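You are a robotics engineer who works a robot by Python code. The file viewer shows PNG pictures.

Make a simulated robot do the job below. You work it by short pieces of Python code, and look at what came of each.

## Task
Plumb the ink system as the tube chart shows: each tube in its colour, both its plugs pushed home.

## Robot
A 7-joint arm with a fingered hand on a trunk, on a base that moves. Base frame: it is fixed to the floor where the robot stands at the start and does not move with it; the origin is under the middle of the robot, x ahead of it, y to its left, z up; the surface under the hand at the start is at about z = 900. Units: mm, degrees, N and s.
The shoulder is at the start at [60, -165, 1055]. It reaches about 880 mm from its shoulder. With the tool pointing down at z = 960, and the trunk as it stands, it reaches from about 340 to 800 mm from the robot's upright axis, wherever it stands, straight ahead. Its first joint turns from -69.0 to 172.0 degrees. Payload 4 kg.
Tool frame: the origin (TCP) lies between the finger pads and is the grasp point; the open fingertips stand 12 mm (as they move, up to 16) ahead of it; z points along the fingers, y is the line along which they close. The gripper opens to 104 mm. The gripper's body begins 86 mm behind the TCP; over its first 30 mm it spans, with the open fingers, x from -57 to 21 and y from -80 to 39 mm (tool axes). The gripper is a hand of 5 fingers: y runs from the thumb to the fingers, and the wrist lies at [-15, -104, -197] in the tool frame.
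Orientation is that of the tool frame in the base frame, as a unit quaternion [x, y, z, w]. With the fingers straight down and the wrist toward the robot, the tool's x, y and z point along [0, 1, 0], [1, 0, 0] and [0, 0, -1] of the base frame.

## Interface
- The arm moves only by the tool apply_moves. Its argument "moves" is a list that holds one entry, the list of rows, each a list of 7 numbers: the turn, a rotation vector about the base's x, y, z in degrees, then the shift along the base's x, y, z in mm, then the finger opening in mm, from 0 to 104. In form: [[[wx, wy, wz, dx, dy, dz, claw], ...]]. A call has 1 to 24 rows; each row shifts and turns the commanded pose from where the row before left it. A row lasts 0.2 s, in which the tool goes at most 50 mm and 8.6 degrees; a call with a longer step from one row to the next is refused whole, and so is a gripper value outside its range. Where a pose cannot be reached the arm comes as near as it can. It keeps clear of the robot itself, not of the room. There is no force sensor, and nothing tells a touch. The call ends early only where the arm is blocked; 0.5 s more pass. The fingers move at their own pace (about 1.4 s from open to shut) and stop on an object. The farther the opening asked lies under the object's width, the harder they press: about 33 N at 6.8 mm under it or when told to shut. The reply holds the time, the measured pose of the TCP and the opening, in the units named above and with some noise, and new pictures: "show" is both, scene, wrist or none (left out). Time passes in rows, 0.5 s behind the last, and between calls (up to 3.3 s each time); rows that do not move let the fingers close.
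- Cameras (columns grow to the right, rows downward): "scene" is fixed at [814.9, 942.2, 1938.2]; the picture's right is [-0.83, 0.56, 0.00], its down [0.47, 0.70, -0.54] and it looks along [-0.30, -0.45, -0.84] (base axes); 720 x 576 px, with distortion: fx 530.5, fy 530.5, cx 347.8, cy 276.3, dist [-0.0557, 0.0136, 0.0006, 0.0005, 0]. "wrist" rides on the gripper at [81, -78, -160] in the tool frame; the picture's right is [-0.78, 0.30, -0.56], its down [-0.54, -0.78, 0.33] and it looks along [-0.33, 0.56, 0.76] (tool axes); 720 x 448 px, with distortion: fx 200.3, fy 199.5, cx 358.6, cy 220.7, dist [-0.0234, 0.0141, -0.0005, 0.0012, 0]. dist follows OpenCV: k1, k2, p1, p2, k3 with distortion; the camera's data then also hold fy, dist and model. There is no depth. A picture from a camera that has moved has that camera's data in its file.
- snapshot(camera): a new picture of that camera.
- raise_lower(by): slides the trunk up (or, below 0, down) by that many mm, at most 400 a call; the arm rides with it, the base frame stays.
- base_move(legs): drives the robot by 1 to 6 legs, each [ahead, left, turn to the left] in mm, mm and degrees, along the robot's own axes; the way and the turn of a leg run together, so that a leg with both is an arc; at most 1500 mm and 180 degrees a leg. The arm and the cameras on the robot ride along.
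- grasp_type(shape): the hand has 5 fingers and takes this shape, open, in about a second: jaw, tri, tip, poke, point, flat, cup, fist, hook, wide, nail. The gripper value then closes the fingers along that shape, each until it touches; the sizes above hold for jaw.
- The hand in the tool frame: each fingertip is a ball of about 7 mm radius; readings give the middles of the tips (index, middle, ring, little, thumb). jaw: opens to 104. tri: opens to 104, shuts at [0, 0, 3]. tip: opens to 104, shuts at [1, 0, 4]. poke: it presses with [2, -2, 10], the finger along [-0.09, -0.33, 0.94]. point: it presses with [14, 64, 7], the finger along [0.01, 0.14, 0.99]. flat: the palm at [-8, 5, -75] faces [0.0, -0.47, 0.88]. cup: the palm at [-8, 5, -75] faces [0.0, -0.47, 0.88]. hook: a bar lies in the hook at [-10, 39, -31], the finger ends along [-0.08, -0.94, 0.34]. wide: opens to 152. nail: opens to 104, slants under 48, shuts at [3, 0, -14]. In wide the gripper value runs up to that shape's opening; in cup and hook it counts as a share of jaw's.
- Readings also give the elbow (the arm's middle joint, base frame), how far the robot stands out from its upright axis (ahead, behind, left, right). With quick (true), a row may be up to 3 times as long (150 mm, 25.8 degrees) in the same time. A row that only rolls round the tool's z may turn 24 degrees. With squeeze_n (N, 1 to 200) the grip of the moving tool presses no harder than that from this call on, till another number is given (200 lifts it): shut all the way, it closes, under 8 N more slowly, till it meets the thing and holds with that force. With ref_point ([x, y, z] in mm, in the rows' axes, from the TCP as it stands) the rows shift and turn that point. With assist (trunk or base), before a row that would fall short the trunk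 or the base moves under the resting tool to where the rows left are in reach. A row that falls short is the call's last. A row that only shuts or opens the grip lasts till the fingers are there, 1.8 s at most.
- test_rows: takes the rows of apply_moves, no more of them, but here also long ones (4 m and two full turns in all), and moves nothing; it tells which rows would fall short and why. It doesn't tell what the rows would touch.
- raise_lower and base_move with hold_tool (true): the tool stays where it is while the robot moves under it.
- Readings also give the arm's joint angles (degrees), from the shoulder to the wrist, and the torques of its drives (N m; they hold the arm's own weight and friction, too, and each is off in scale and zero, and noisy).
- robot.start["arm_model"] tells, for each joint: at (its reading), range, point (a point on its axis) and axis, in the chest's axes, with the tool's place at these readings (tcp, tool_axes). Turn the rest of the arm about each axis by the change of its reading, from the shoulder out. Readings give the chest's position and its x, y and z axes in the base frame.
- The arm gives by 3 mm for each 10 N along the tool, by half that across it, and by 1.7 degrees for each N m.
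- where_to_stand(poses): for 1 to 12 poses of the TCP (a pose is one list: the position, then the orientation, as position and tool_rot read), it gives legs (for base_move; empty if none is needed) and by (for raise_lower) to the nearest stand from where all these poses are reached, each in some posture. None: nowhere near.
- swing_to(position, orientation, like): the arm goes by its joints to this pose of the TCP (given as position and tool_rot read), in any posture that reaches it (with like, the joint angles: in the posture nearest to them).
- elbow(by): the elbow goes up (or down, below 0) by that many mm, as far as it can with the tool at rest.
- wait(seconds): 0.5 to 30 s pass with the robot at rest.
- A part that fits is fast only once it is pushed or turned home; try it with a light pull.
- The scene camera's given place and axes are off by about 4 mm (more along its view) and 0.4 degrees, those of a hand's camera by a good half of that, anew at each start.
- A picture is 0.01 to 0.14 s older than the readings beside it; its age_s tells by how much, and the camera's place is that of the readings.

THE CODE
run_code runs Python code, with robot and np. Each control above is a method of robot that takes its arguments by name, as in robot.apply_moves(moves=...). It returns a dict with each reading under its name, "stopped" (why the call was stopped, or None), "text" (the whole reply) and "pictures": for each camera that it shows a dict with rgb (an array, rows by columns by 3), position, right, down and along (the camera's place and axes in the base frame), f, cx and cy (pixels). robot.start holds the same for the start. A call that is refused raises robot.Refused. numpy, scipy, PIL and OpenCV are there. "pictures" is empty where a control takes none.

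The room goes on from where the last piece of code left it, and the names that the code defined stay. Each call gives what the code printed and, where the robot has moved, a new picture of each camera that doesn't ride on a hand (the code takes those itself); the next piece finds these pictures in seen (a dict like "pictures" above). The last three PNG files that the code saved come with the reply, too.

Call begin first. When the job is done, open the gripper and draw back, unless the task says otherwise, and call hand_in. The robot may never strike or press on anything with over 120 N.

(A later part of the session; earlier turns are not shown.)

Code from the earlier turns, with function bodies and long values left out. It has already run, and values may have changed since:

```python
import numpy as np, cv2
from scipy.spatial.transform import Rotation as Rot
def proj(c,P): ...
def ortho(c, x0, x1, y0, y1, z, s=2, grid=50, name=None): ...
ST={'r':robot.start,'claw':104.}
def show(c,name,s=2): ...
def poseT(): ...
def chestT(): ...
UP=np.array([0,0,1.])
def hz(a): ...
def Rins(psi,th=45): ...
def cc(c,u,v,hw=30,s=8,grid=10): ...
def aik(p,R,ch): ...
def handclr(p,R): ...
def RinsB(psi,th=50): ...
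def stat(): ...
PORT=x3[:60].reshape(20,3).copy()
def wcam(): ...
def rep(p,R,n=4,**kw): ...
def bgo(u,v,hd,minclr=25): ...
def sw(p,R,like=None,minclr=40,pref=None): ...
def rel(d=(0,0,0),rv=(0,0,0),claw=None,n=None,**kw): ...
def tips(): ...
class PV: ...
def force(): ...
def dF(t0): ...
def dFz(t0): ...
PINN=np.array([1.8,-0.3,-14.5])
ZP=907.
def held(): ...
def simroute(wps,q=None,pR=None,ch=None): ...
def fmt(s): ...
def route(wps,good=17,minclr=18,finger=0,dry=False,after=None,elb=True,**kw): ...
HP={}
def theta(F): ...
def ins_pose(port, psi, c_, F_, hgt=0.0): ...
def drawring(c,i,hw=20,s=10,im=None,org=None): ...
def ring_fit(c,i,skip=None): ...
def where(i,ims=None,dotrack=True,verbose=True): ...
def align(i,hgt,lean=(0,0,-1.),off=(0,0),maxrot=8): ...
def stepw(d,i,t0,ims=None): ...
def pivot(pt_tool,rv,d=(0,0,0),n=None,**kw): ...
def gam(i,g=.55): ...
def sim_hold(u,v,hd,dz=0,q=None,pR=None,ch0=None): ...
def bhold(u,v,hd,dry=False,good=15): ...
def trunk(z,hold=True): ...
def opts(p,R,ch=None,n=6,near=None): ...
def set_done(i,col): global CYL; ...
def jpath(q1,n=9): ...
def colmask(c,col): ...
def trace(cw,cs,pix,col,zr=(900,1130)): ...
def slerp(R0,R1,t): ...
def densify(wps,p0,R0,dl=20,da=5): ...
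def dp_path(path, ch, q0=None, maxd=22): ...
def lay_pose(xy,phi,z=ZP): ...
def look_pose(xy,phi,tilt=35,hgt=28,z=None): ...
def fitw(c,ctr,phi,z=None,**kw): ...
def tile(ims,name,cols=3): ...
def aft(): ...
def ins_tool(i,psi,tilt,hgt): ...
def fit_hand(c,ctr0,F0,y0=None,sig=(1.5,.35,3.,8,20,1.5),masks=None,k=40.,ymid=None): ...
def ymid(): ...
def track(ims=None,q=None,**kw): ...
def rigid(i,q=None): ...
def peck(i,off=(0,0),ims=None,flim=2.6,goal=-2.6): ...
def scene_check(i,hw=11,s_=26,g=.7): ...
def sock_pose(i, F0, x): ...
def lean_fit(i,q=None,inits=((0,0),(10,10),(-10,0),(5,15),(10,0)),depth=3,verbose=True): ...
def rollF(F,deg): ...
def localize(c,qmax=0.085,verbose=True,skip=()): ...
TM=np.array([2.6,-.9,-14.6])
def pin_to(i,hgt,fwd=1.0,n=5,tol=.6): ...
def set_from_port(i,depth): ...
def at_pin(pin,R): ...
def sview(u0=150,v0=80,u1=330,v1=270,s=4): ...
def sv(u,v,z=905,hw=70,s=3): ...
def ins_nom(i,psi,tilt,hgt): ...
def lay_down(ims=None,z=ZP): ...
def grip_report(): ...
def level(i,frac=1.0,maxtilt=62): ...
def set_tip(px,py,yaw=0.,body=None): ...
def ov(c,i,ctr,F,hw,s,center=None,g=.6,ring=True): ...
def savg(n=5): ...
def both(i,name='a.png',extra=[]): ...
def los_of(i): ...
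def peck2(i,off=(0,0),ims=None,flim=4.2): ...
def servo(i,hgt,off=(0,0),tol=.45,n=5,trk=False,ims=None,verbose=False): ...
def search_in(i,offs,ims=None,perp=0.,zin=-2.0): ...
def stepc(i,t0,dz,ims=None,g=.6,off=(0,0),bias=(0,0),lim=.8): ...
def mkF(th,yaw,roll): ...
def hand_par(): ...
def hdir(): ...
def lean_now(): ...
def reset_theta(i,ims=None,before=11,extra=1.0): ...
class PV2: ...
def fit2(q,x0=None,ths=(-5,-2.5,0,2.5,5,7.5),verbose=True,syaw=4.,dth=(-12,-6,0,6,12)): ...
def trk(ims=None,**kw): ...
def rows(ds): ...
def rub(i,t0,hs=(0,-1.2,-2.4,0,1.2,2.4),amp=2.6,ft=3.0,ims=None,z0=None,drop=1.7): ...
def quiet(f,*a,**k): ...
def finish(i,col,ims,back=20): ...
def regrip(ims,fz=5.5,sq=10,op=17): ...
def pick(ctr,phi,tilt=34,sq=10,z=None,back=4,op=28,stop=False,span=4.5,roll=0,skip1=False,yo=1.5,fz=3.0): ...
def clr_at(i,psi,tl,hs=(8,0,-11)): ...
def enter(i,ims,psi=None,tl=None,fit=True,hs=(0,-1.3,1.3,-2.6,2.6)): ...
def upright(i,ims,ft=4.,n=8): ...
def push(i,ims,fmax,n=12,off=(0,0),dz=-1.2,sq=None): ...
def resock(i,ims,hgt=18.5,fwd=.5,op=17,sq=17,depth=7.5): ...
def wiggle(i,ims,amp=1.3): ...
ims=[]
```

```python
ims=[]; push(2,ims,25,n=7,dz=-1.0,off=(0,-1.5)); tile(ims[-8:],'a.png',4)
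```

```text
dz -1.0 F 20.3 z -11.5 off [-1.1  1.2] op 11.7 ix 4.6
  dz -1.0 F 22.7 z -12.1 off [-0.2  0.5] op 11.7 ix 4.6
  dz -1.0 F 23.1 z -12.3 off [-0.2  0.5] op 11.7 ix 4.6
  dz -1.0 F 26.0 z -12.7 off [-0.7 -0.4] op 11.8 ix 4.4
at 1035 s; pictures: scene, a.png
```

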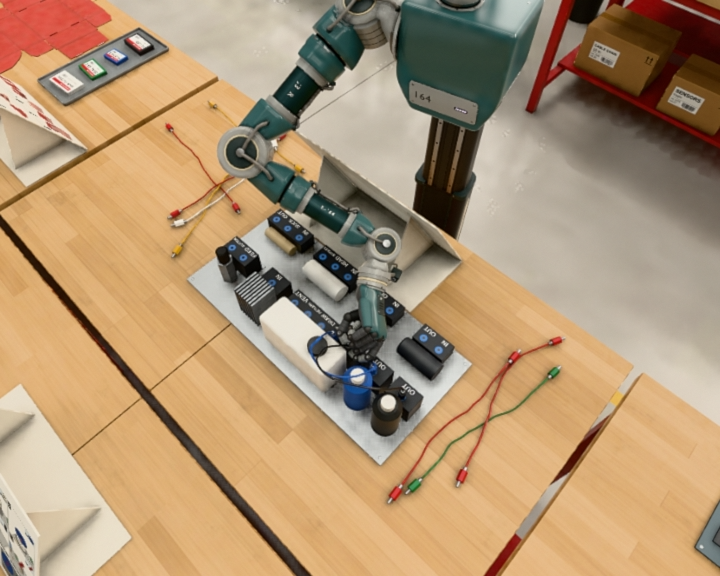

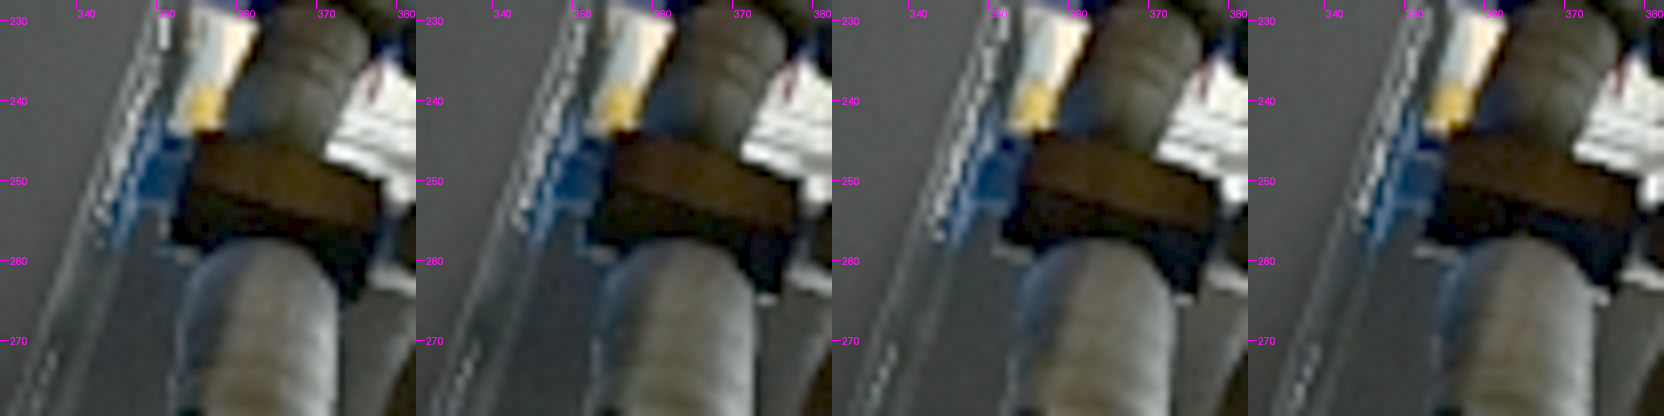

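```python
def unload(i):
    t0=HP['t0']; f=dFz(t0)
    for k in range(16):
        if f<2.5: break
        f,d=quiet(stepc,i,t0,2.5 if f>8 else 1.2,None,g=.5,bias=(-.05,-.15))
def resock(i,ims,hgt=18.5,fwd=.5,op=17,sq=17,depth=7.5,roll=0,dtilt=0):
    unload(i); rel(claw=op,n=2); rigid(i); ims.append(gam(cc(HP['ql'],357,254,26,8),.55))
    if roll or dtilt: h=hdir(); pivot(TM,h*roll+np.cross(UP,h)*-dtilt,d=[0,0,2])
    quiet(pin_to,i,hgt,fwd); p,R=HP['p'],HP['R']; print('  pin at',p+R@TM-PORT[i],'y axis',R[:,1]); ims.append(gam(cc(HP['ql'],357,254,26,8),.55)); HP['t0']=t0=force()[0]
    rel(claw=0,squeeze_n=sq); rel(n=2); print(tips(),dF(t0).round(1)); set_from_port(i,depth); ims.append(gam(cc(HP['ql'],357,254,26,8),.55))
ims=[]; resock(2,ims,roll=5,sq=16,hgt=19); tile(ims,'a.png',4); stat()
```

```text
pin at [ 2.62 -0.33 18.94] y axis [0.23 0.97 0.08]
(10.8, [3.0, 11.8, -15.0], [2.9, -11.5, -17.2]) [-0.6 -2.4  1.2]
t 1044.5 tcp [681.63 424.74 977.4 ] q [  55.   25. -112.  106.  -27.  -74.   41.] elb [ 581.   71. 1212.] open 10.8 clr [10. -2.] chest [ 208.  277. 1399.]
at 1044 s; pictures: scene, a.png
```

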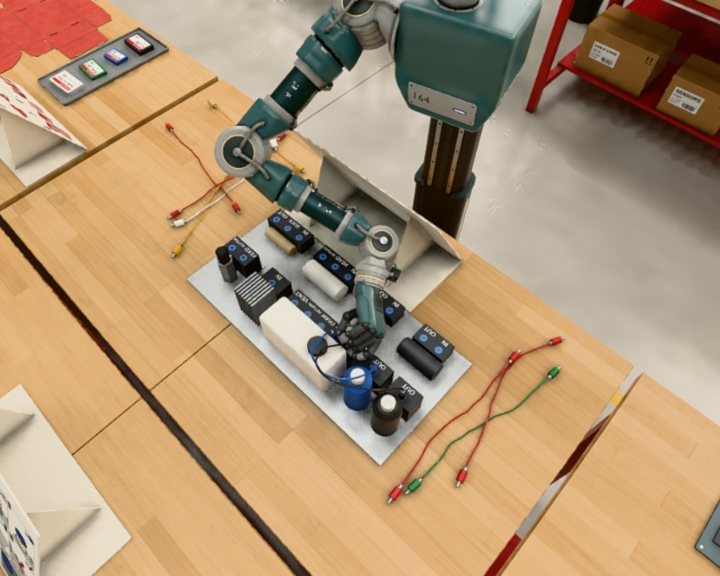

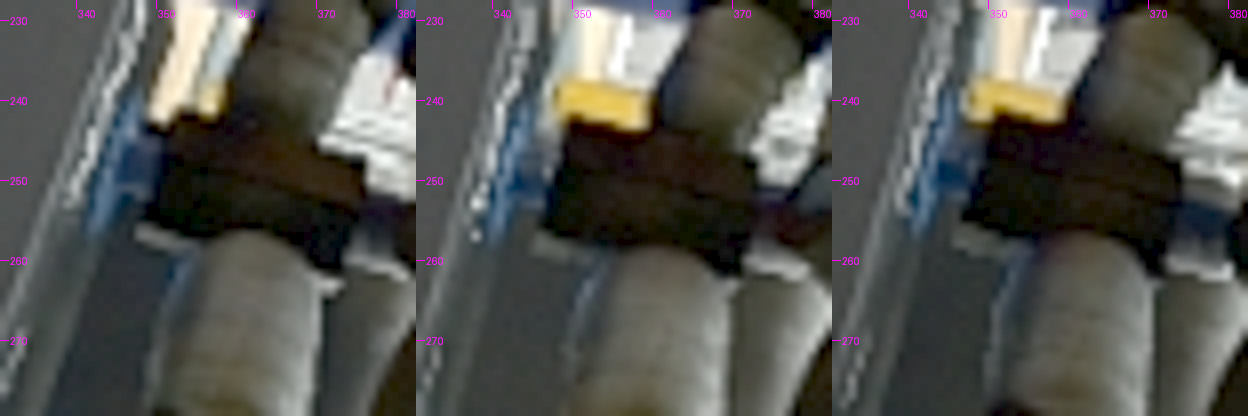

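```python
def Rroll(psi,tl,roll): return Rot.from_rotvec(hz(psi)*roll,degrees=True).as_matrix()@RinsB(psi,tl)
for psi in (-13,-20,-26,-32):
    for hg in (19,14):
        R=Rroll(psi,56,4); p=PORT[2]+hg*UP-1*hz(psi)-R@TM; b,c=handclr(p,R); print(psi,hg,b[:17].round().astype(int).tolist(),b[17:].min().round(),c.min().round())
show(wcam(),'a.png')
```

```text
-13 19 [4, 8, 13, 7, 27, 15, 13, 20, 35, 34, 52, 41, 0, 21, 29, 47, 47] 41.0 15.0
-13 14 [4, 3, 10, 3, 25, 14, 12, 16, 30, 30, 47, 38, 0, 20, 25, 43, 42] 37.0 14.0
-20 19 [3, 8, 10, 5, 22, 13, 11, 19, 34, 34, 50, 39, 4, 26, 31, 48, 46] 43.0 23.0
-20 14 [3, 3, 10, 0, 19, 12, 11, 15, 29, 30, 46, 36, 4, 21, 26, 44, 42] 39.0 21.0
-26 19 [1, 8, 8, 4, 18, 11, 10, 17, 33, 34, 49, 37, 8, 27, 31, 49, 44] 44.0 24.0
-26 14 [1, 3, 8, 0, 15, 10, 10, 13, 28, 30, 45, 34, 4, 22, 27, 45, 41] 39.0 23.0
-32 19 [0, 8, 6, 5, 15, 9, 9, 16, 33, 34, 48, 35, 9, 28, 32, 50, 42] 43.0 24.0
-32 14 [0, 3, 6, 1, 11, 7, 9, 12, 28, 29, 44, 32, 4, 23, 28, 46, 40] 39.0 27.0
at 1044 s; pictures: a.png
```

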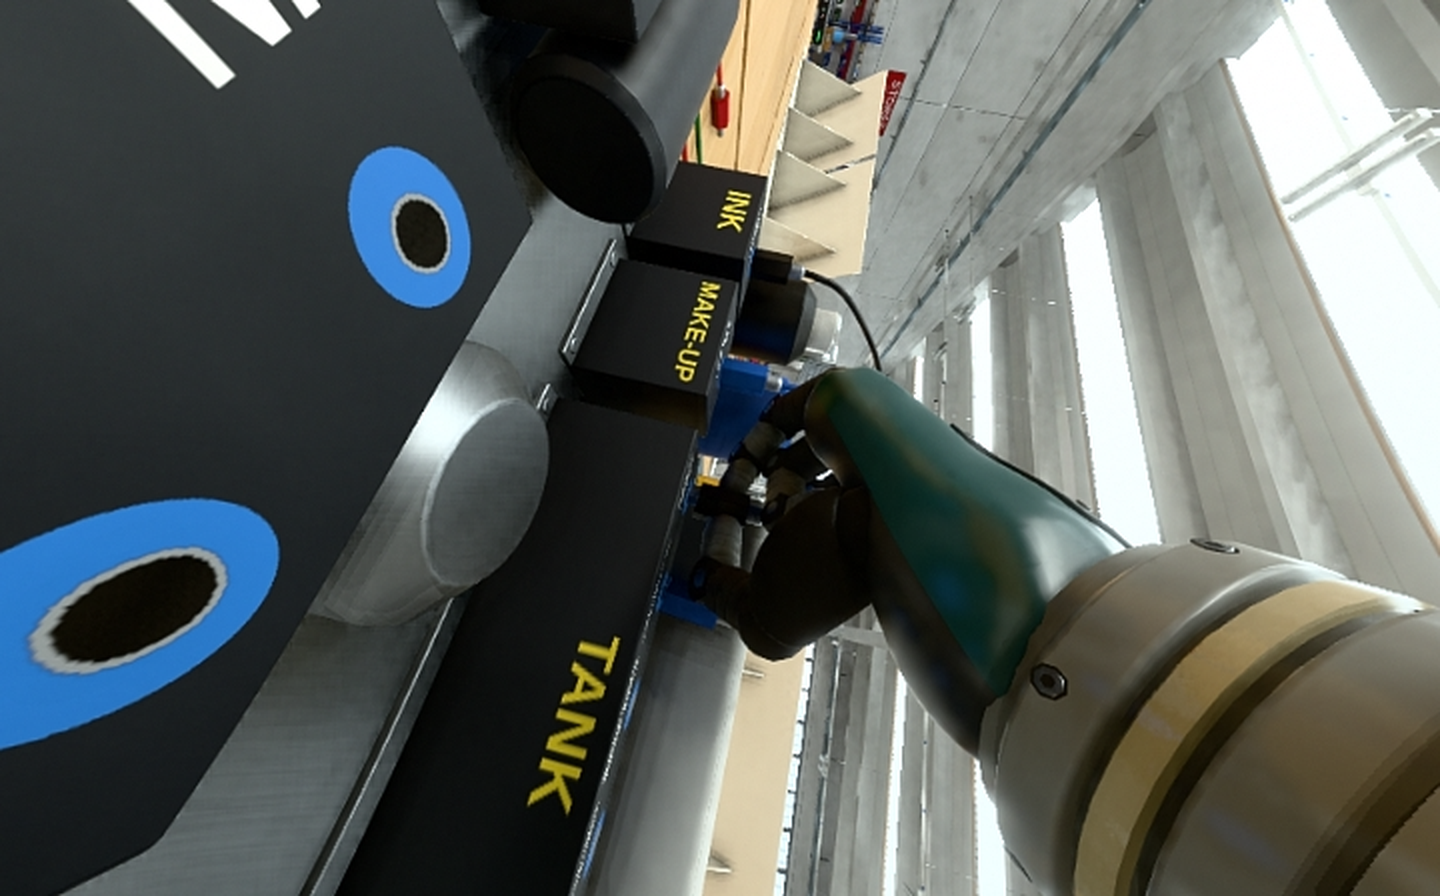

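```python
ims=[]; rel(claw=18); rel(n=2); print(tips()); ims.append(gam(cc(wcam(),357,254,26,8),.55))
rigid(2); rel(-3*hdir()); print(tips())
R=Rroll(-24,56,4); s=simroute([(PORT[2]+20*UP-2*hz(-24)-R@TM,R)]); print(fmt(s))
rigid(2); pivot(TM,Rot.from_matrix(R@HP['R'].T).as_rotvec(degrees=True),d=[0,0,1]); pin_to(2,19,-.5); print(tips()); ims.append(gam(cc(HP['ql'],357,254,26,8),.55)); stat(); tile(ims,'a.png',4)
```

```text
(21.1, [3.1, 16.3, -14.7], [2.8, -15.9, -17.5])
(21.9, [3.1, 16.3, -14.7], [2.5, -16.4, -16.7])
q[  52.   20. -107.  104.  -21.  -83.   40.] clr 22 fing 3 marg 32 j6 83 err 0.0 score 10.9
  pin err [-0.7   3.24  1.7 ]
  pin err [-0.36  2.31  1.26]
  pin err [-1.04  0.99  0.67]
  pin err [-0.84 -0.82 -0.49]
  pin err [-0.49 -0.36  0.32]
(18.0, [3.4, 16.9, -13.3], [2.8, -14.1, -16.5])
t 1051.5 tcp [678.52 425.52 977.8 ] q [  52.   20. -107.  104.  -21.  -83.   41.] elb [ 577.   94. 1197.] open 18.0 clr [22.  1.] chest [ 211.  277. 1398.]
at 1052 s; pictures: scene, a.png
```

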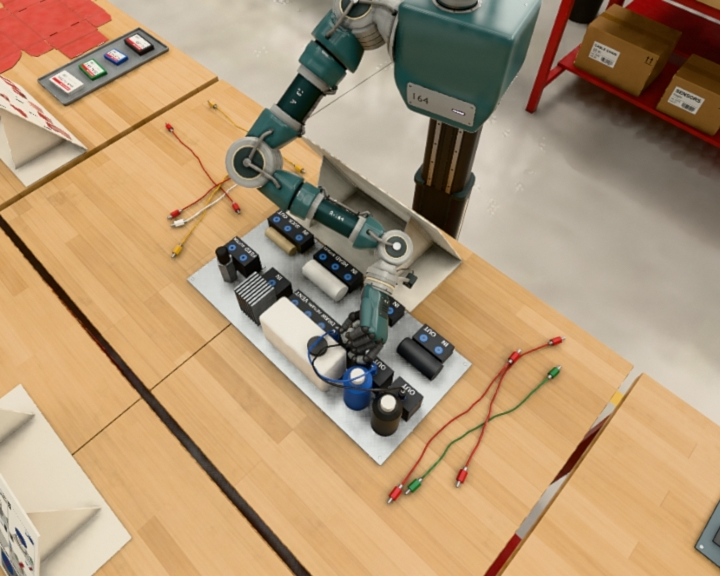

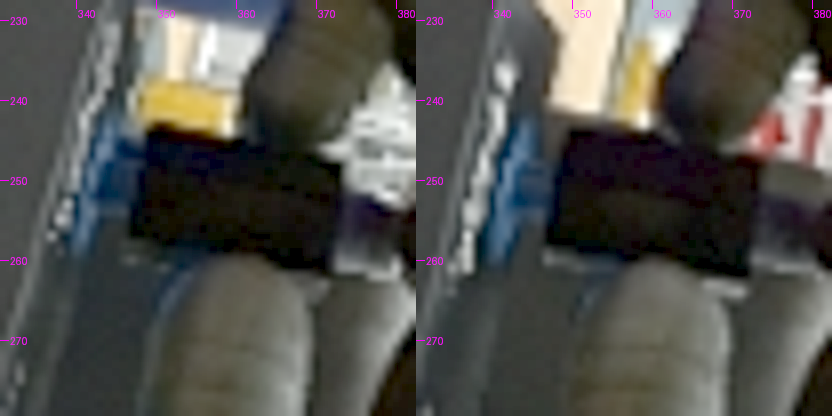

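```python
ims=[]; HP['t0']=t0=force()[0]; rel(claw=0,squeeze_n=16); rel(n=2); print(tips(),dF(t0).round(1)); set_from_port(2,7.5); ims.append(gam(cc(HP['ql'],357,254,26,8),.55))
push(2,ims,19,n=14,dz=-1.3); tile(ims[:1]+ims[-7:],'a.png',4); print(tips())
```

```text
(11.3, [3.1, 12.0, -13.5], [2.2, -12.5, -15.8]) [ 0.8 -1.1 -0.3]
  dz -1.3 F 1.6 z -7.4 off [0.3 0.5] op 11.3 ix 3.1
  dz -1.3 F 2.1 z -7.6 off [-0.1  0. ] op 11.3 ix 3.1
  dz -1.3 F 4.9 z -7.6 off [-0.9  0.1] op 11.3 ix 3.1
  dz -1.3 F 6.2 z -8.8 off [ 0.3 -0.1] op 11.4 ix 3.1
  dz -1.3 F 7.9 z -8.9 off [ 0.2 -0.2] op 11.5 ix 3.1
  dz -1.3 F 10.0 z -9.7 off [ 0.7 -0. ] op 11.6 ix 3.1
  dz -1.3 F 10.3 z -11.6 off [-0.3  0.5] op 10.8 ix 3.6
  dz -1.3 F 11.3 z -11.7 off [-0.9 -0.5] op 10.8 ix 3.6
  dz -1.3 F 7.4 z -14.2 off [-0.8 -0.5] op 10.6 ix 3.6
  dz -1.3 F 9.1 z -15.5 off [-0.4 -0.7] op 10.6 ix 3.6
  dz -1.3 F 11.0 z -14.8 off [-0.4  0.3] op 10.6 ix 3.6
  dz -1.3 F 10.7 z -16.5 off [-0.7  0. ] op 10.6 ix 3.6
  dz -1.3 F 11.3 z -18.7 off [-0.1 -1. ] op 10.6 ix 3.6
  dz -1.3 F 12.8 z -18.9 off [-0.1 -1. ] op 10.7 ix 3.6
(10.7, [3.6, 12.2, -13.7], [2.0, -12.3, -17.3])
at 1060 s; pictures: scene, a.png
```

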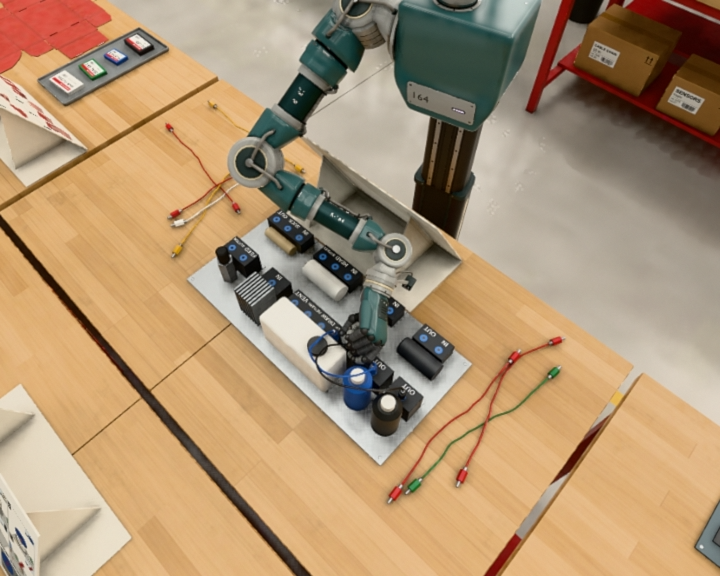

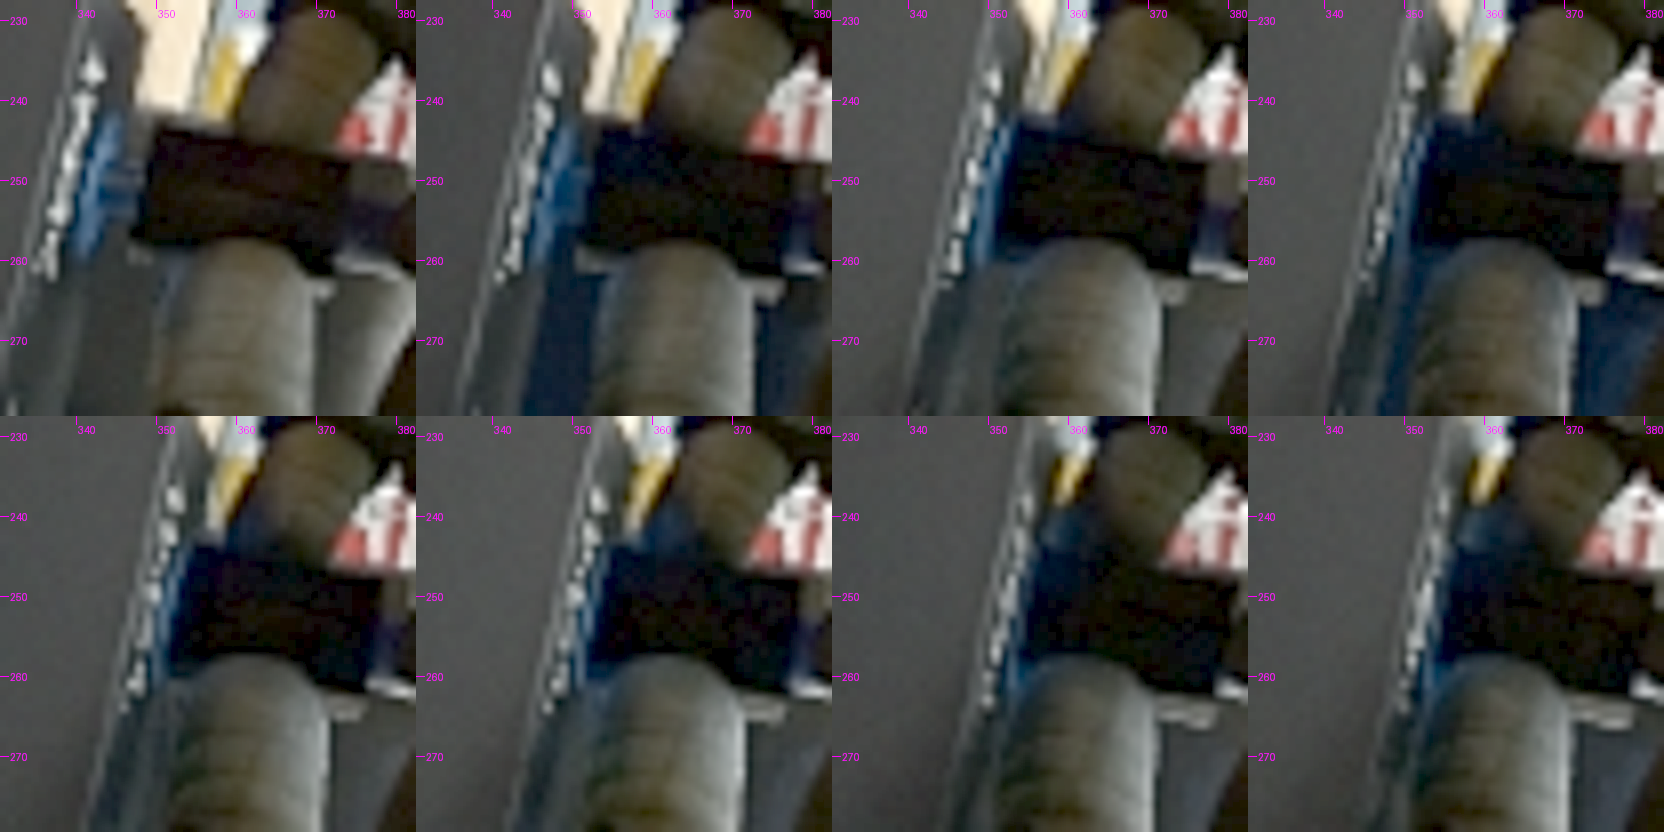

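```python
def finish(i,col,ims,op=21):
    t0=HP['t0']; f=dFz(t0); L=[]
    for k in range(16):
        f,d=quiet(stepc,i,t0,2.5 if f>5 else 1.2,None,g=.5,bias=(-.05,-.15)); L.append((round(f,1),round(d,1)))
        if f<-4.5: break
    ims.append(gam(cc(HP['ql'],357,254,26,8),.55)); print('  unload/pull',[(float(a),float(b)) for a,b in L[-5:]])
    rel([0,0,-2.5]); rel(claw=op,n=2); rel([0,0,6]); ims.append(gam(cc(wcam(),357,254,26,8),.55)); rigid(i); set_done(i,col)
ims=[]; finish(2,'black',ims)
p,R=poseT(); pin=p+R@PINN; h=hdir()
wps=[at_pin(pin-14*h+[0,0,6],RinsB(-20,48)),at_pin(pin-20*h+[0,0,35],RinsB(-8,32)),at_pin(pin-22*h+[0,0,150],RinsB(0,22))]
for k in range(1,4): print(fmt(simroute(wps[:k])))
tile(ims,'a.png',4)
```

```text
unload/pull [(0.4, -16.6), (-1.3, -16.9), (-3.3, -16.9), (-3.8, -16.8), (-5.1, -16.4)]
q[  55.   22. -105.  108.  -10.  -77.   37.] clr 23 fing 3 marg 36 j6 77 err 0.0 score 11.3
q[  64.   31. -102.  114.   11.  -56.   30.] clr 23 fing 3 marg 30 j6 56 err 0.0 score 11.2
q[ 82.  36. -99. 120.  47. -50.  16.] clr 23 fing 3 marg 24 j6 50 err 0.0 score 11.1
at 1065 s; pictures: scene, a.png
```

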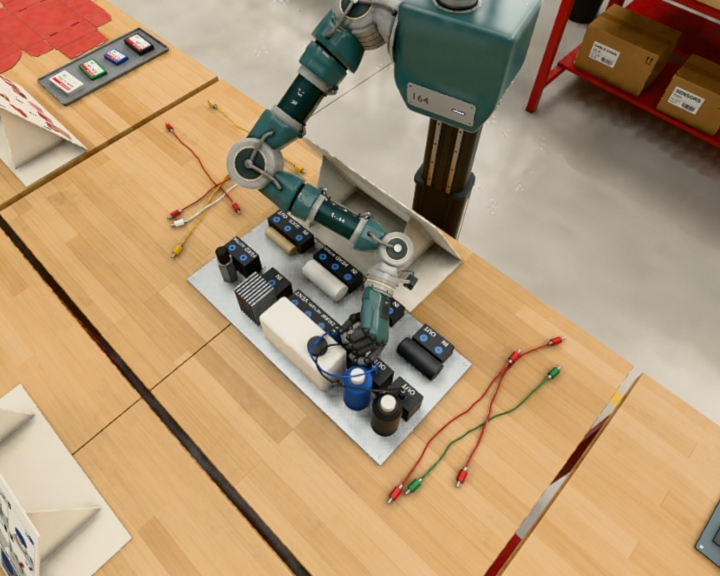

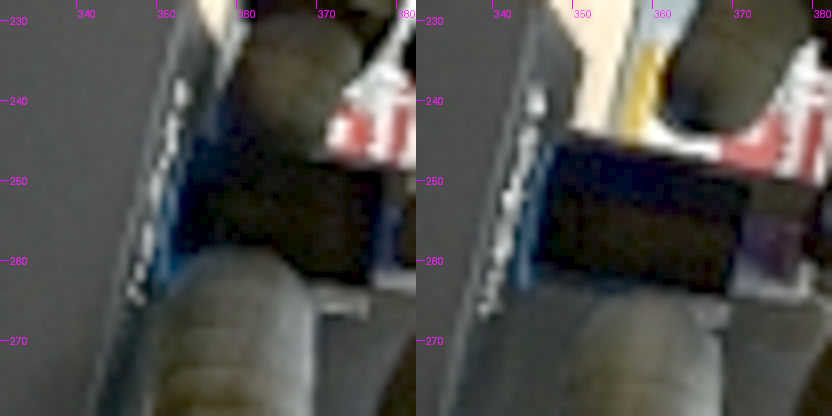

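```python
ok=route(wps,step=15,minclr=15,good=8)
c=wcam(); tile([gam(cc(c,*proj(c,PORT[2]+10*UP),60,5),.6)],'a.png',1)
p,R=look_pose((322,722),150); rep(p,R,n=4,hds=(0,25),vs=range(300,561,65),zs=(1280,1400),us=(0,100,210))
for psi in (50,70,90):
    print(psi); rep(*ins_nom(10,psi,56,-8),n=2,hds=(0,25),vs=range(140,561,70),zs=(1330,1400),us=(110,210))
```

```text
t 1069.2 tcp [ 653.68  442.09 1117.5 ] q [ 82.  36. -99. 120.  46. -50.  16.] elb [ 624.   21. 1355.] open 22.0 clr [ 83. 115.] chest [ 213.  277. 1399.]
hand clr board 30.0 chart 61.0
  s 28 (0, 560, 1400, 25) [-11.   4.  -4. 107.  49. -77. -21.] [  94.  397. 1063.] clr 54
  s 27 (210, 560, 1400, 0) [-32.   4. -34. 117.  32. -70. -25.] [ 103.  384. 1103.] clr 53
  s 26 (0, 560, 1400, 0) [  3.   2. -31.  94.  49. -76. -20.] [  96.  393. 1062.] clr 53
  s 26 (100, 560, 1400, 0) [-11.   5. -34. 108.  42. -74. -18.] [ 107.  376. 1064.] clr 50
50
hand clr board 4.0 chart 9.0
  s 23 (210, 210, 1400, 25) [ 46.  22. -95.  95.  -2. -17. -15.] [ 588.   84. 1175.] clr 43
  s 23 (210, 280, 1400, 25) [  52.   32. -106.  104.  -28.  -18.   14.] [ 610.  105. 1210.] clr 43
70
hand clr board 4.0 chart 74.0
  s 35 (210, 280, 1400, 25) [ 51.  33. -99.  96. -57.  12.  35.] [ 610.   99. 1212.] clr 68
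  s 35 (210, 210, 1400, 25) [  55.   22. -102.   87.  -50.   11.   34.] [ 616.  100. 1213.] clr 68
90
hand clr board 4.0 chart 132.0
  s 19 (110, 420, 1400, 25) [ 51.  45. -90.  80. -38.  57.   1.] [ 508.  172. 1243.] clr 37
  s 19 (110, 490, 1400, 25) [ 50.  54. -91.  83. -35.  60.  -5.] [ 493.  196. 1263.] clr 37
at 1069 s; pictures: scene, a.png
```

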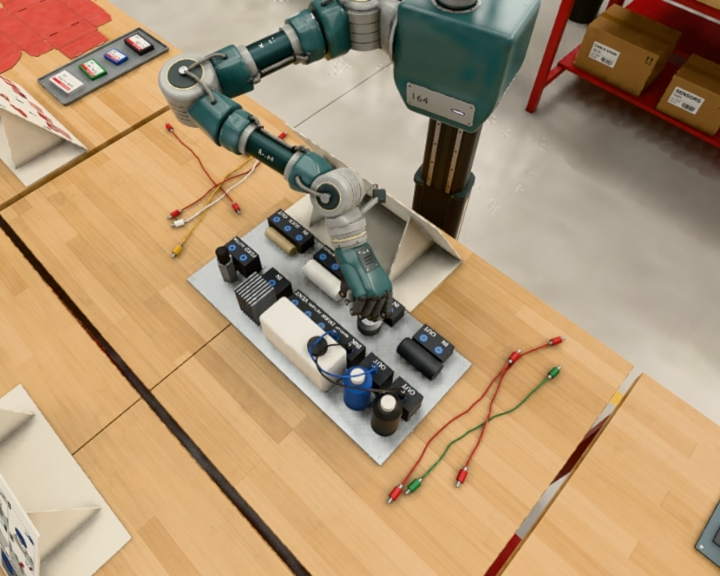

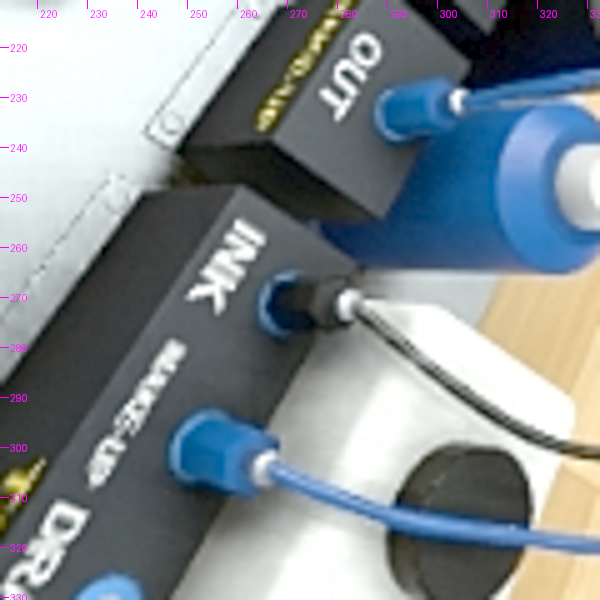

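```python
p0,R0_=poseT()
wps=[at_pin([660,480,1230],slerp(R0_,Rins(90,25),.4)),at_pin([680,540,1230],Rins(90,25))]
ok=route(wps) and bgo(210,540,20)
if ok:
    stat(); ok=route([at_pin([640,800,1090],Rins(110,25))])
    c=wcam(); print(c['position'],c['along']); ortho(c,260,880,590,880,904,2.6,50,'a.png')
```

```text
t 1074.2 tcp [ 680.45  545.16 1216.8 ] q [ 74.  14. -75. 109.  36. -91. 107.] elb [ 633.  143. 1308.] open 22.0 clr [139. 198.] chest [ 212.  279. 1399.]
base [211.5 537.4  20.1]
t 1077.2 tcp [ 651.77  855.8  1216.8 ] q [ 74.  14. -75. 109.  36. -91. 107.] elb [ 649.  452. 1309.] open 22.0 clr [145. 303.] chest [ 216.  539. 1399.]
t 1079.1 tcp [ 638.22  803.48 1077.4 ] q [ 60.  28. -85. 113.  25. -68.  99.] elb [ 628.  362. 1249.] open 22.0 clr [104. 182.] chest [ 216.  536. 1398.]
[ 562.26  784.44 1249.1 ] [ 0.52  0.21 -0.83]
at 1079 s; pictures: scene, a.png
```

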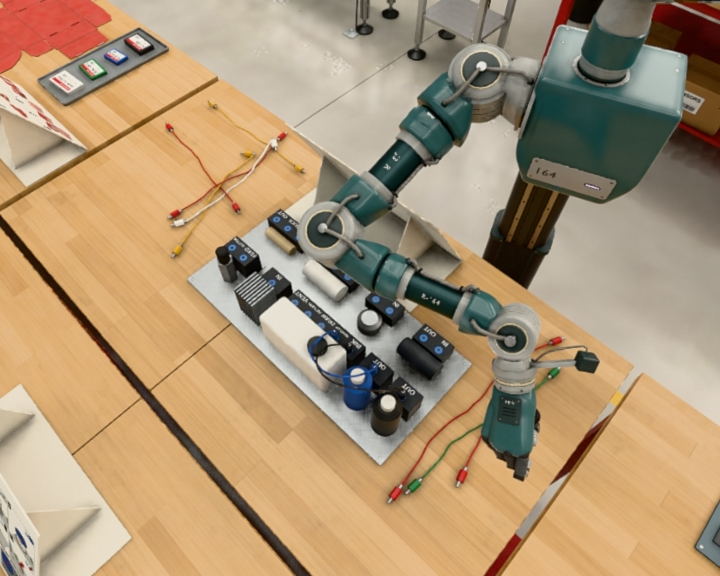

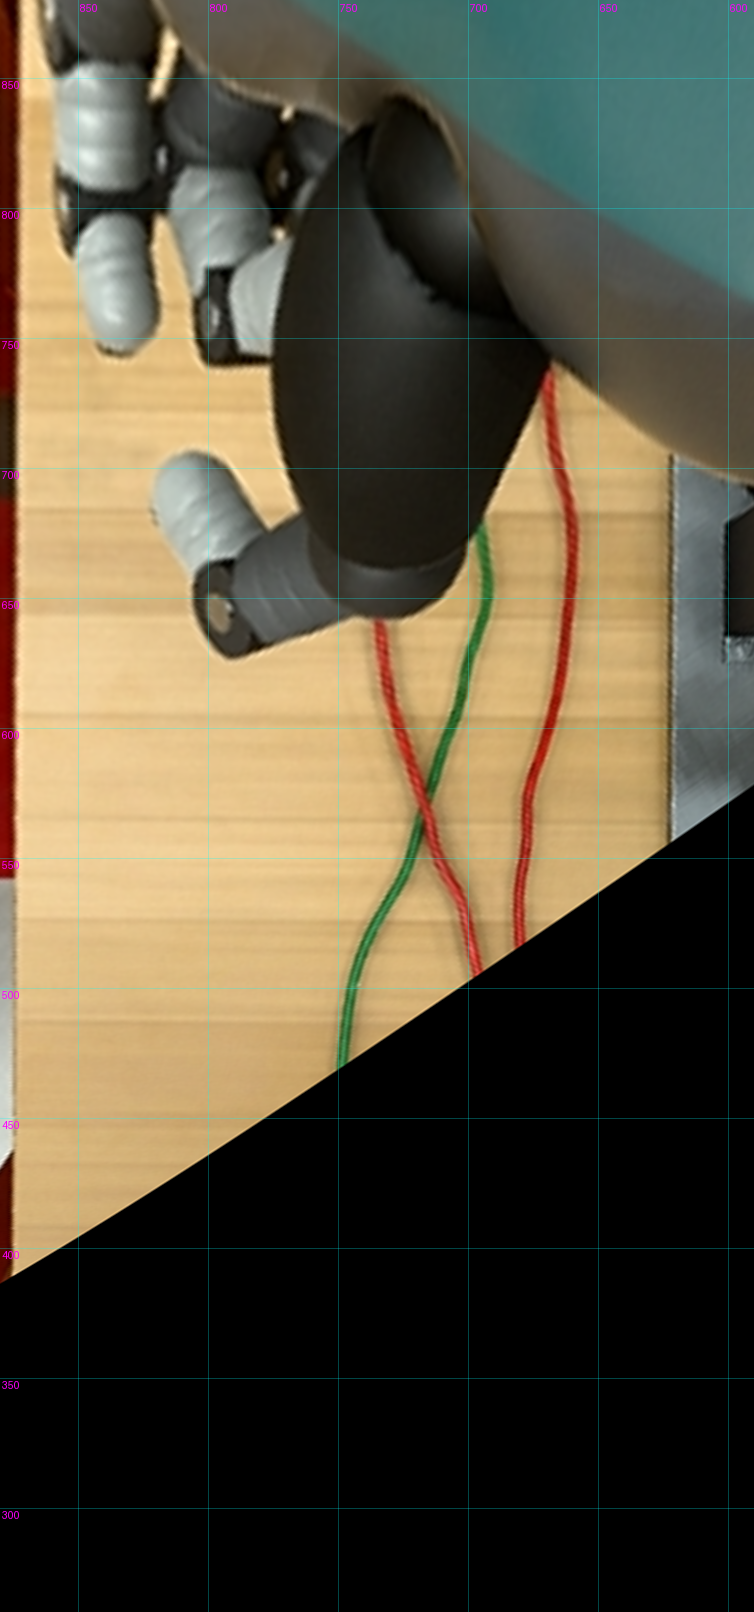

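```python
p,R=at_pin([688,745,907],Rins(12,31))
rep(p,R,n=5,hds=(0,20,35),vs=range(430,561,65),zs=(1300,1400),us=(50,130,210))
opts(*at_pin([700,760,1080],Rins(12,31)))
```

```text
hand clr board 4.0 chart 358.0
  s 33 (50, 560, 1400, 35) [  64.   13. -111.   46. -132.   82.   -1.] [ 469.  584. 1246.] clr 97
  s 28 (130, 560, 1400, 35) [  67.   14. -119.   65. -128.   89.   14.] [ 559.  579. 1262.] clr 107
  s 27 (130, 495, 1400, 35) [  63.    3. -112.   46. -130.   89.    5.] [ 518.  566. 1240.] clr 82
  s 26 (50, 560, 1300, 35) [  78.   20. -117.   67. -123.   90.    3.] [ 509.  558. 1227.] clr 62
  s 25 (50, 495, 1300, 35) [  79.    7. -123.   49. -114.   86.   -2.] [ 476.  566. 1225.] clr 57
   [  91.   -7. -122.   81. -105.  100.   18.] [ 624.  570. 1395.] marg 15.0 clr 175.0
   [  95.   -9. -127.   81. -101.   96.   19.] [ 617.  580. 1412.] marg 14.0 clr 180.0
   [  97.  -11. -131.   81.  -96.   92.   20.] [ 609.  591. 1428.] marg 12.0 clr 185.0
   [  97.  -11. -131.   81.   84.  -92. -160.] [ 609.  591. 1428.] marg 12.0 clr 185.0
   [  88.   -5. -118.   81. -110.  103.   17.] [ 628.  561. 1377.] marg 12.0 clr 170.0
   [  95.   -9. -127.   81.   79.  -96. -161.] [ 617.  580. 1412.] marg 11.0 clr 180.0
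at 1079 s; pictures: none, as the robot has not moved
```

```python
ok=route([at_pin([700,760,1200],Rins(90,25))]) and bhold(80,555,35)
p,R=at_pin([680,745,1120],Rins(12,31)); opts(p,R,n=3)
Q,E=aik(p,R,chestT()); k=np.argmin(np.linalg.norm(Q-[75,8,-115,60,-120,88,5],axis=1)); print(Q[k].round()); jpath(Q[k]); qk=Q[k]
```

```text
t 1081.0 tcp [ 699.47  762.39 1183.8 ] q [ 69.  30. -75. 117.  34. -88. 108.] elb [ 649.  355. 1298.] open 22.0 clr [138. 216.] chest [ 216.  536. 1402.]
base [ 80.4 553.2  35.2] tool moved [ 3.91  2.42 -0.2 ]
t 1086.7 tcp [ 703.37  764.82 1183.6 ] q [ 68.  54. -68. 106.  42. -72.  96.] elb [ 544.  352. 1324.] open 22.0 clr [118. 214.] chest [  87.  553. 1399.]
   [  99.   20. -127.   86. -107.   95.   10.] [ 553.  552. 1437.] marg 20.0 clr 211.0
   [  96.   23. -121.   86. -111.   99.    9.] [ 557.  541. 1418.] marg 16.0 clr 199.0
   [ 102.   18. -133.   86. -103.   91.   11.] [ 546.  564. 1455.] marg 14.0 clr 220.0
[  92.   25. -115.   86. -116.  103.    7.]
    [ 702.  763. 1183.] [118. 214.]
    [ 715.  843. 1231.] [123. 305.]
    [ 679.  911. 1268.] [129. 347.]
    [ 607.  957. 1267.] [135. 348.]
    [ 536.  966. 1221.] [142. 316.]
    [ 501.  936. 1144.] [150. 237.]
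    [ 526.  875. 1076.] [160. 161.]
    [ 600.  804. 1056.] [172. 150.]
    [ 686.  746. 1107.] [186. 157.]
at 1087 s; pictures: scene
```

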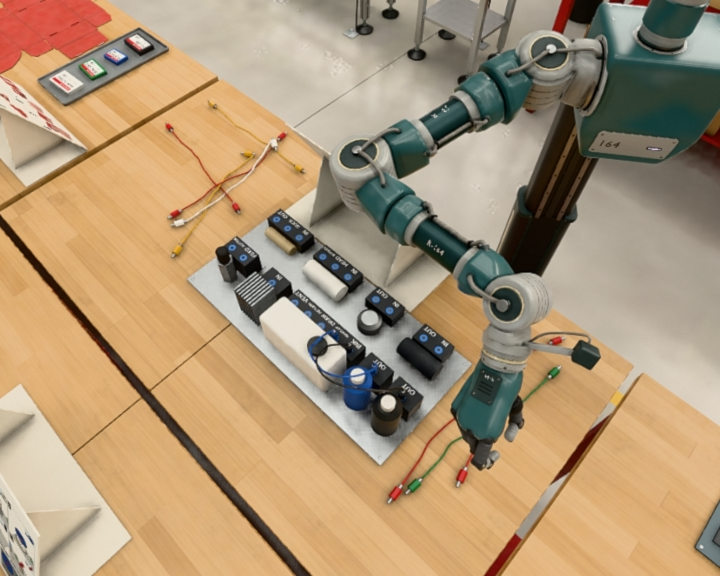

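```python
rel(claw=40)
if sw(p,R,like=qk):
    if route([look_pose((688,745),12,tilt=31)]):
        pick(np.array([688,745,ZP]),12,tilt=31,stop=True,yo=0,span=6); show(wcam(),'a.png')
```

```text
swing to [  92.   25. -115.   86. -116.  103.    7.] clr [118. 145.]
t 1092.1 tcp [ 686.57  744.53 1104.8 ] q [  93.   25. -116.   87. -115.  103.    8.] elb [ 558.  532. 1398.] open 41.5 clr [184. 158.] chest [  87.  555. 1391.]
t 1094.7 tcp [686.18 758.23 924.2 ] q [  73.   13. -122.   61. -122.   86.    9.] elb [ 516.  589. 1288.] open 41.5 clr [87. 32.] chest [  87.  555. 1400.]
fit1 [687.2  746.43  11.36   7.63] 8.2
fit2 [685.92 745.19  12.17   3.43] 7.9
at 1097 s; pictures: scene, pk.png, a.png
```

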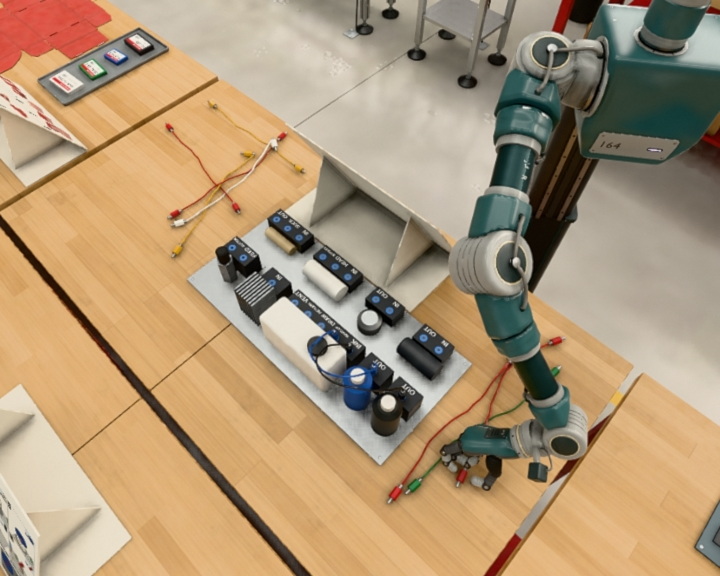

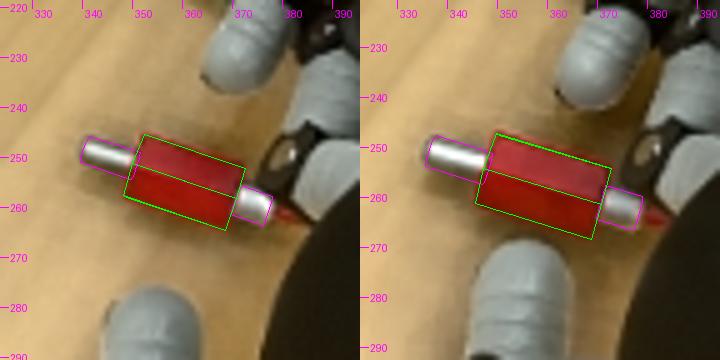

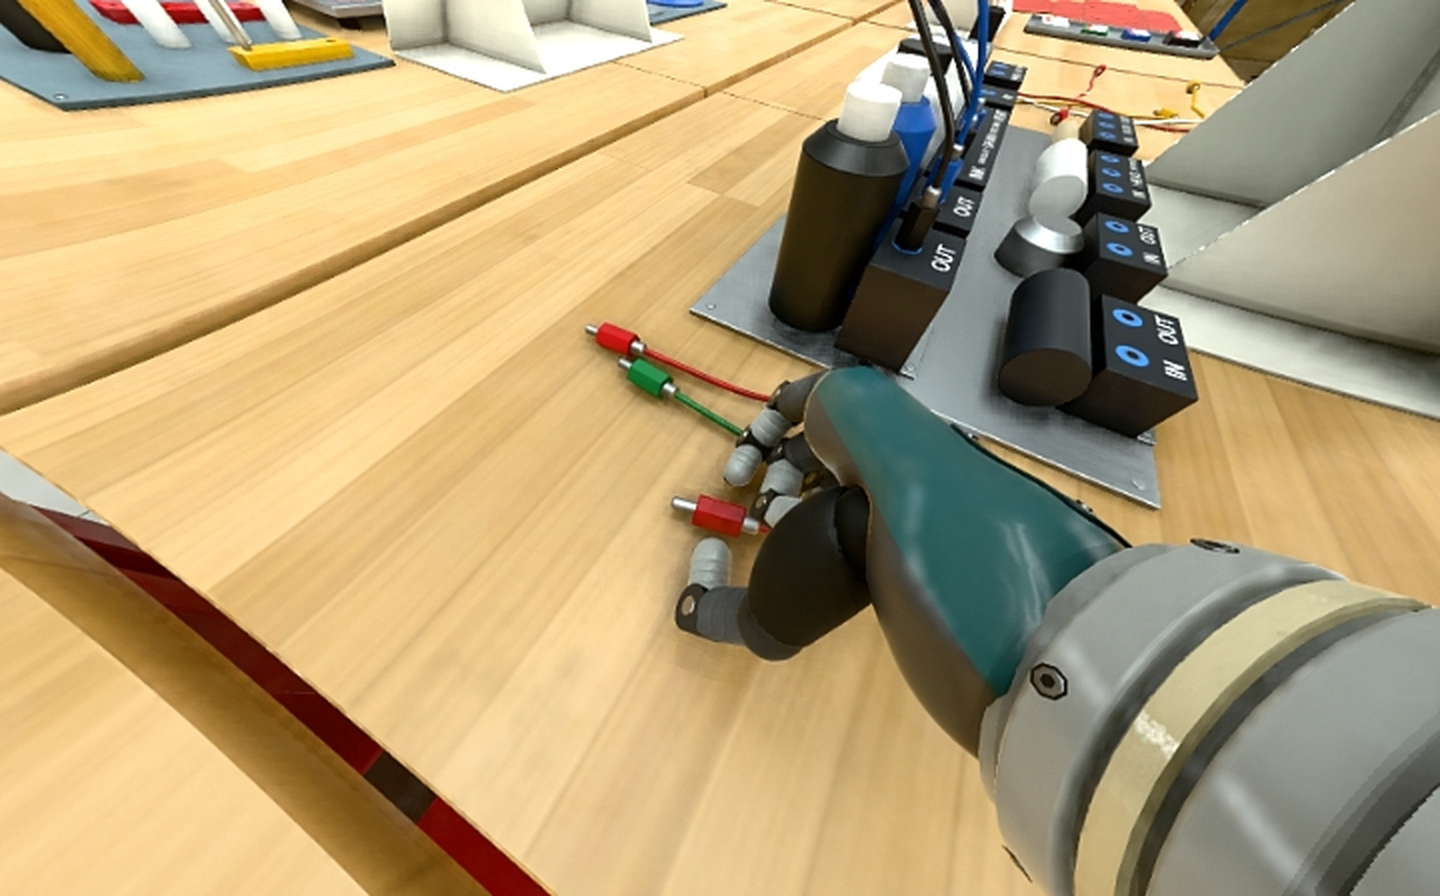

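```python
rel([0,0,5]); print(pick(*HP['last'],tilt=36,roll=-10,yo=-1,fz=4,back=3.5))
```

```text
fit1 [687.56 744.98  12.26   4.13] 7.7
fit2 [687.13 744.62  12.34   2.54] 8.6
touch [2.  2.9 5.9] pin [683.56 744.75 911.1 ]
fit3 [687.31 746.48   9.55   3.76] 9.2 in tool [ 2.87 -1.47 -8.78]
(6.4, [3.2, 9.8, -13.4], [4.0, -13.6, -14.0])
(6.0, [3.3, 9.9, -11.9], [2.9, -13.8, -13.6])
  fit2 [(65, -5.0, 64), (60, -2.5, 63), (54, 0.0, 64), (50, 2.5, 69), (45, 5.0, 79), (40, 7.5, 92)]
  grip: along 2.4 shallow 6.0 theta 58.3 yaw -1.6 off flats -20
     tip [20.81 -2.57  3.76]
True
at 1106 s; pictures: scene, pk.png
```

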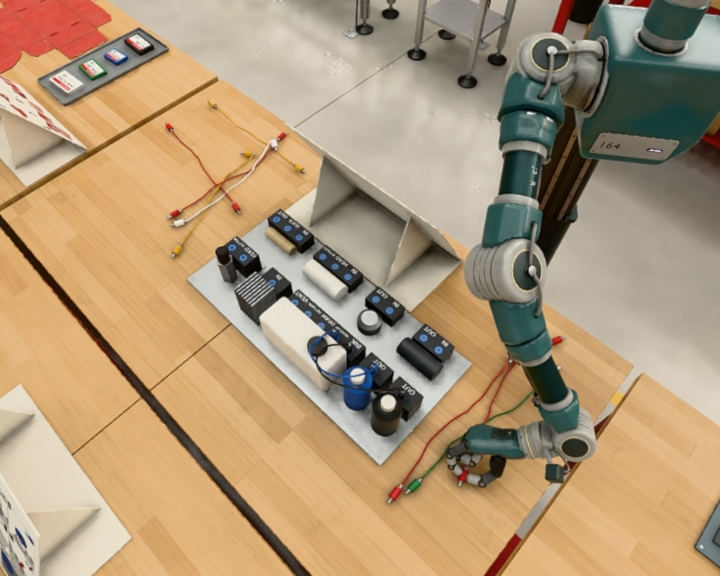

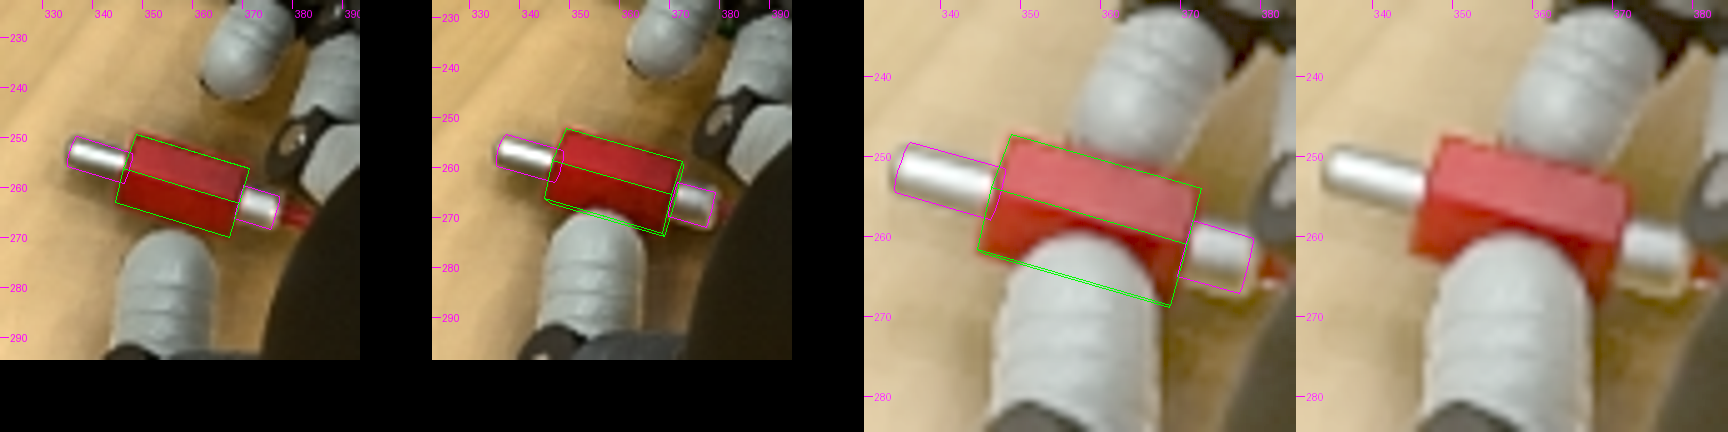

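```python
rel([0,0,-12],n=3); rel(claw=28,n=2); rel([0,0,14])
print(pick(*HP['last'],tilt=32,roll=0,yo=0,fz=4.5,back=3.5))
```

```text
fit1 [686.82 746.46  18.3   -1.42] 8.8
fit2 [688.25 747.29  17.04   2.52] 7.9
touch [-0.1  0.  -0.5  0.4  2.2  3.1  5.5] pin [686.08 744.8  906.99]
fit3 [688.69 746.46  12.84   3.19] 9.0 in tool [  4.71  -1.06 -13.03]
(9.8, [2.5, 11.6, -13.8], [2.5, -13.9, -14.3])
(9.8, [4.4, 11.1, -12.9], [2.5, -13.9, -14.3])
  fit2 [(68, -5.0, 51), (63, -2.5, 48), (58, 0.0, 45), (54, 2.5, 49), (49, 5.0, 56), (45, 7.5, 67)]
  grip: along 3.3 shallow 2.3 theta 59.1 yaw -0.1 off flats 24
     tip [23.76 -1.43  0.76]
True
at 1121 s; pictures: scene, pk.png
```

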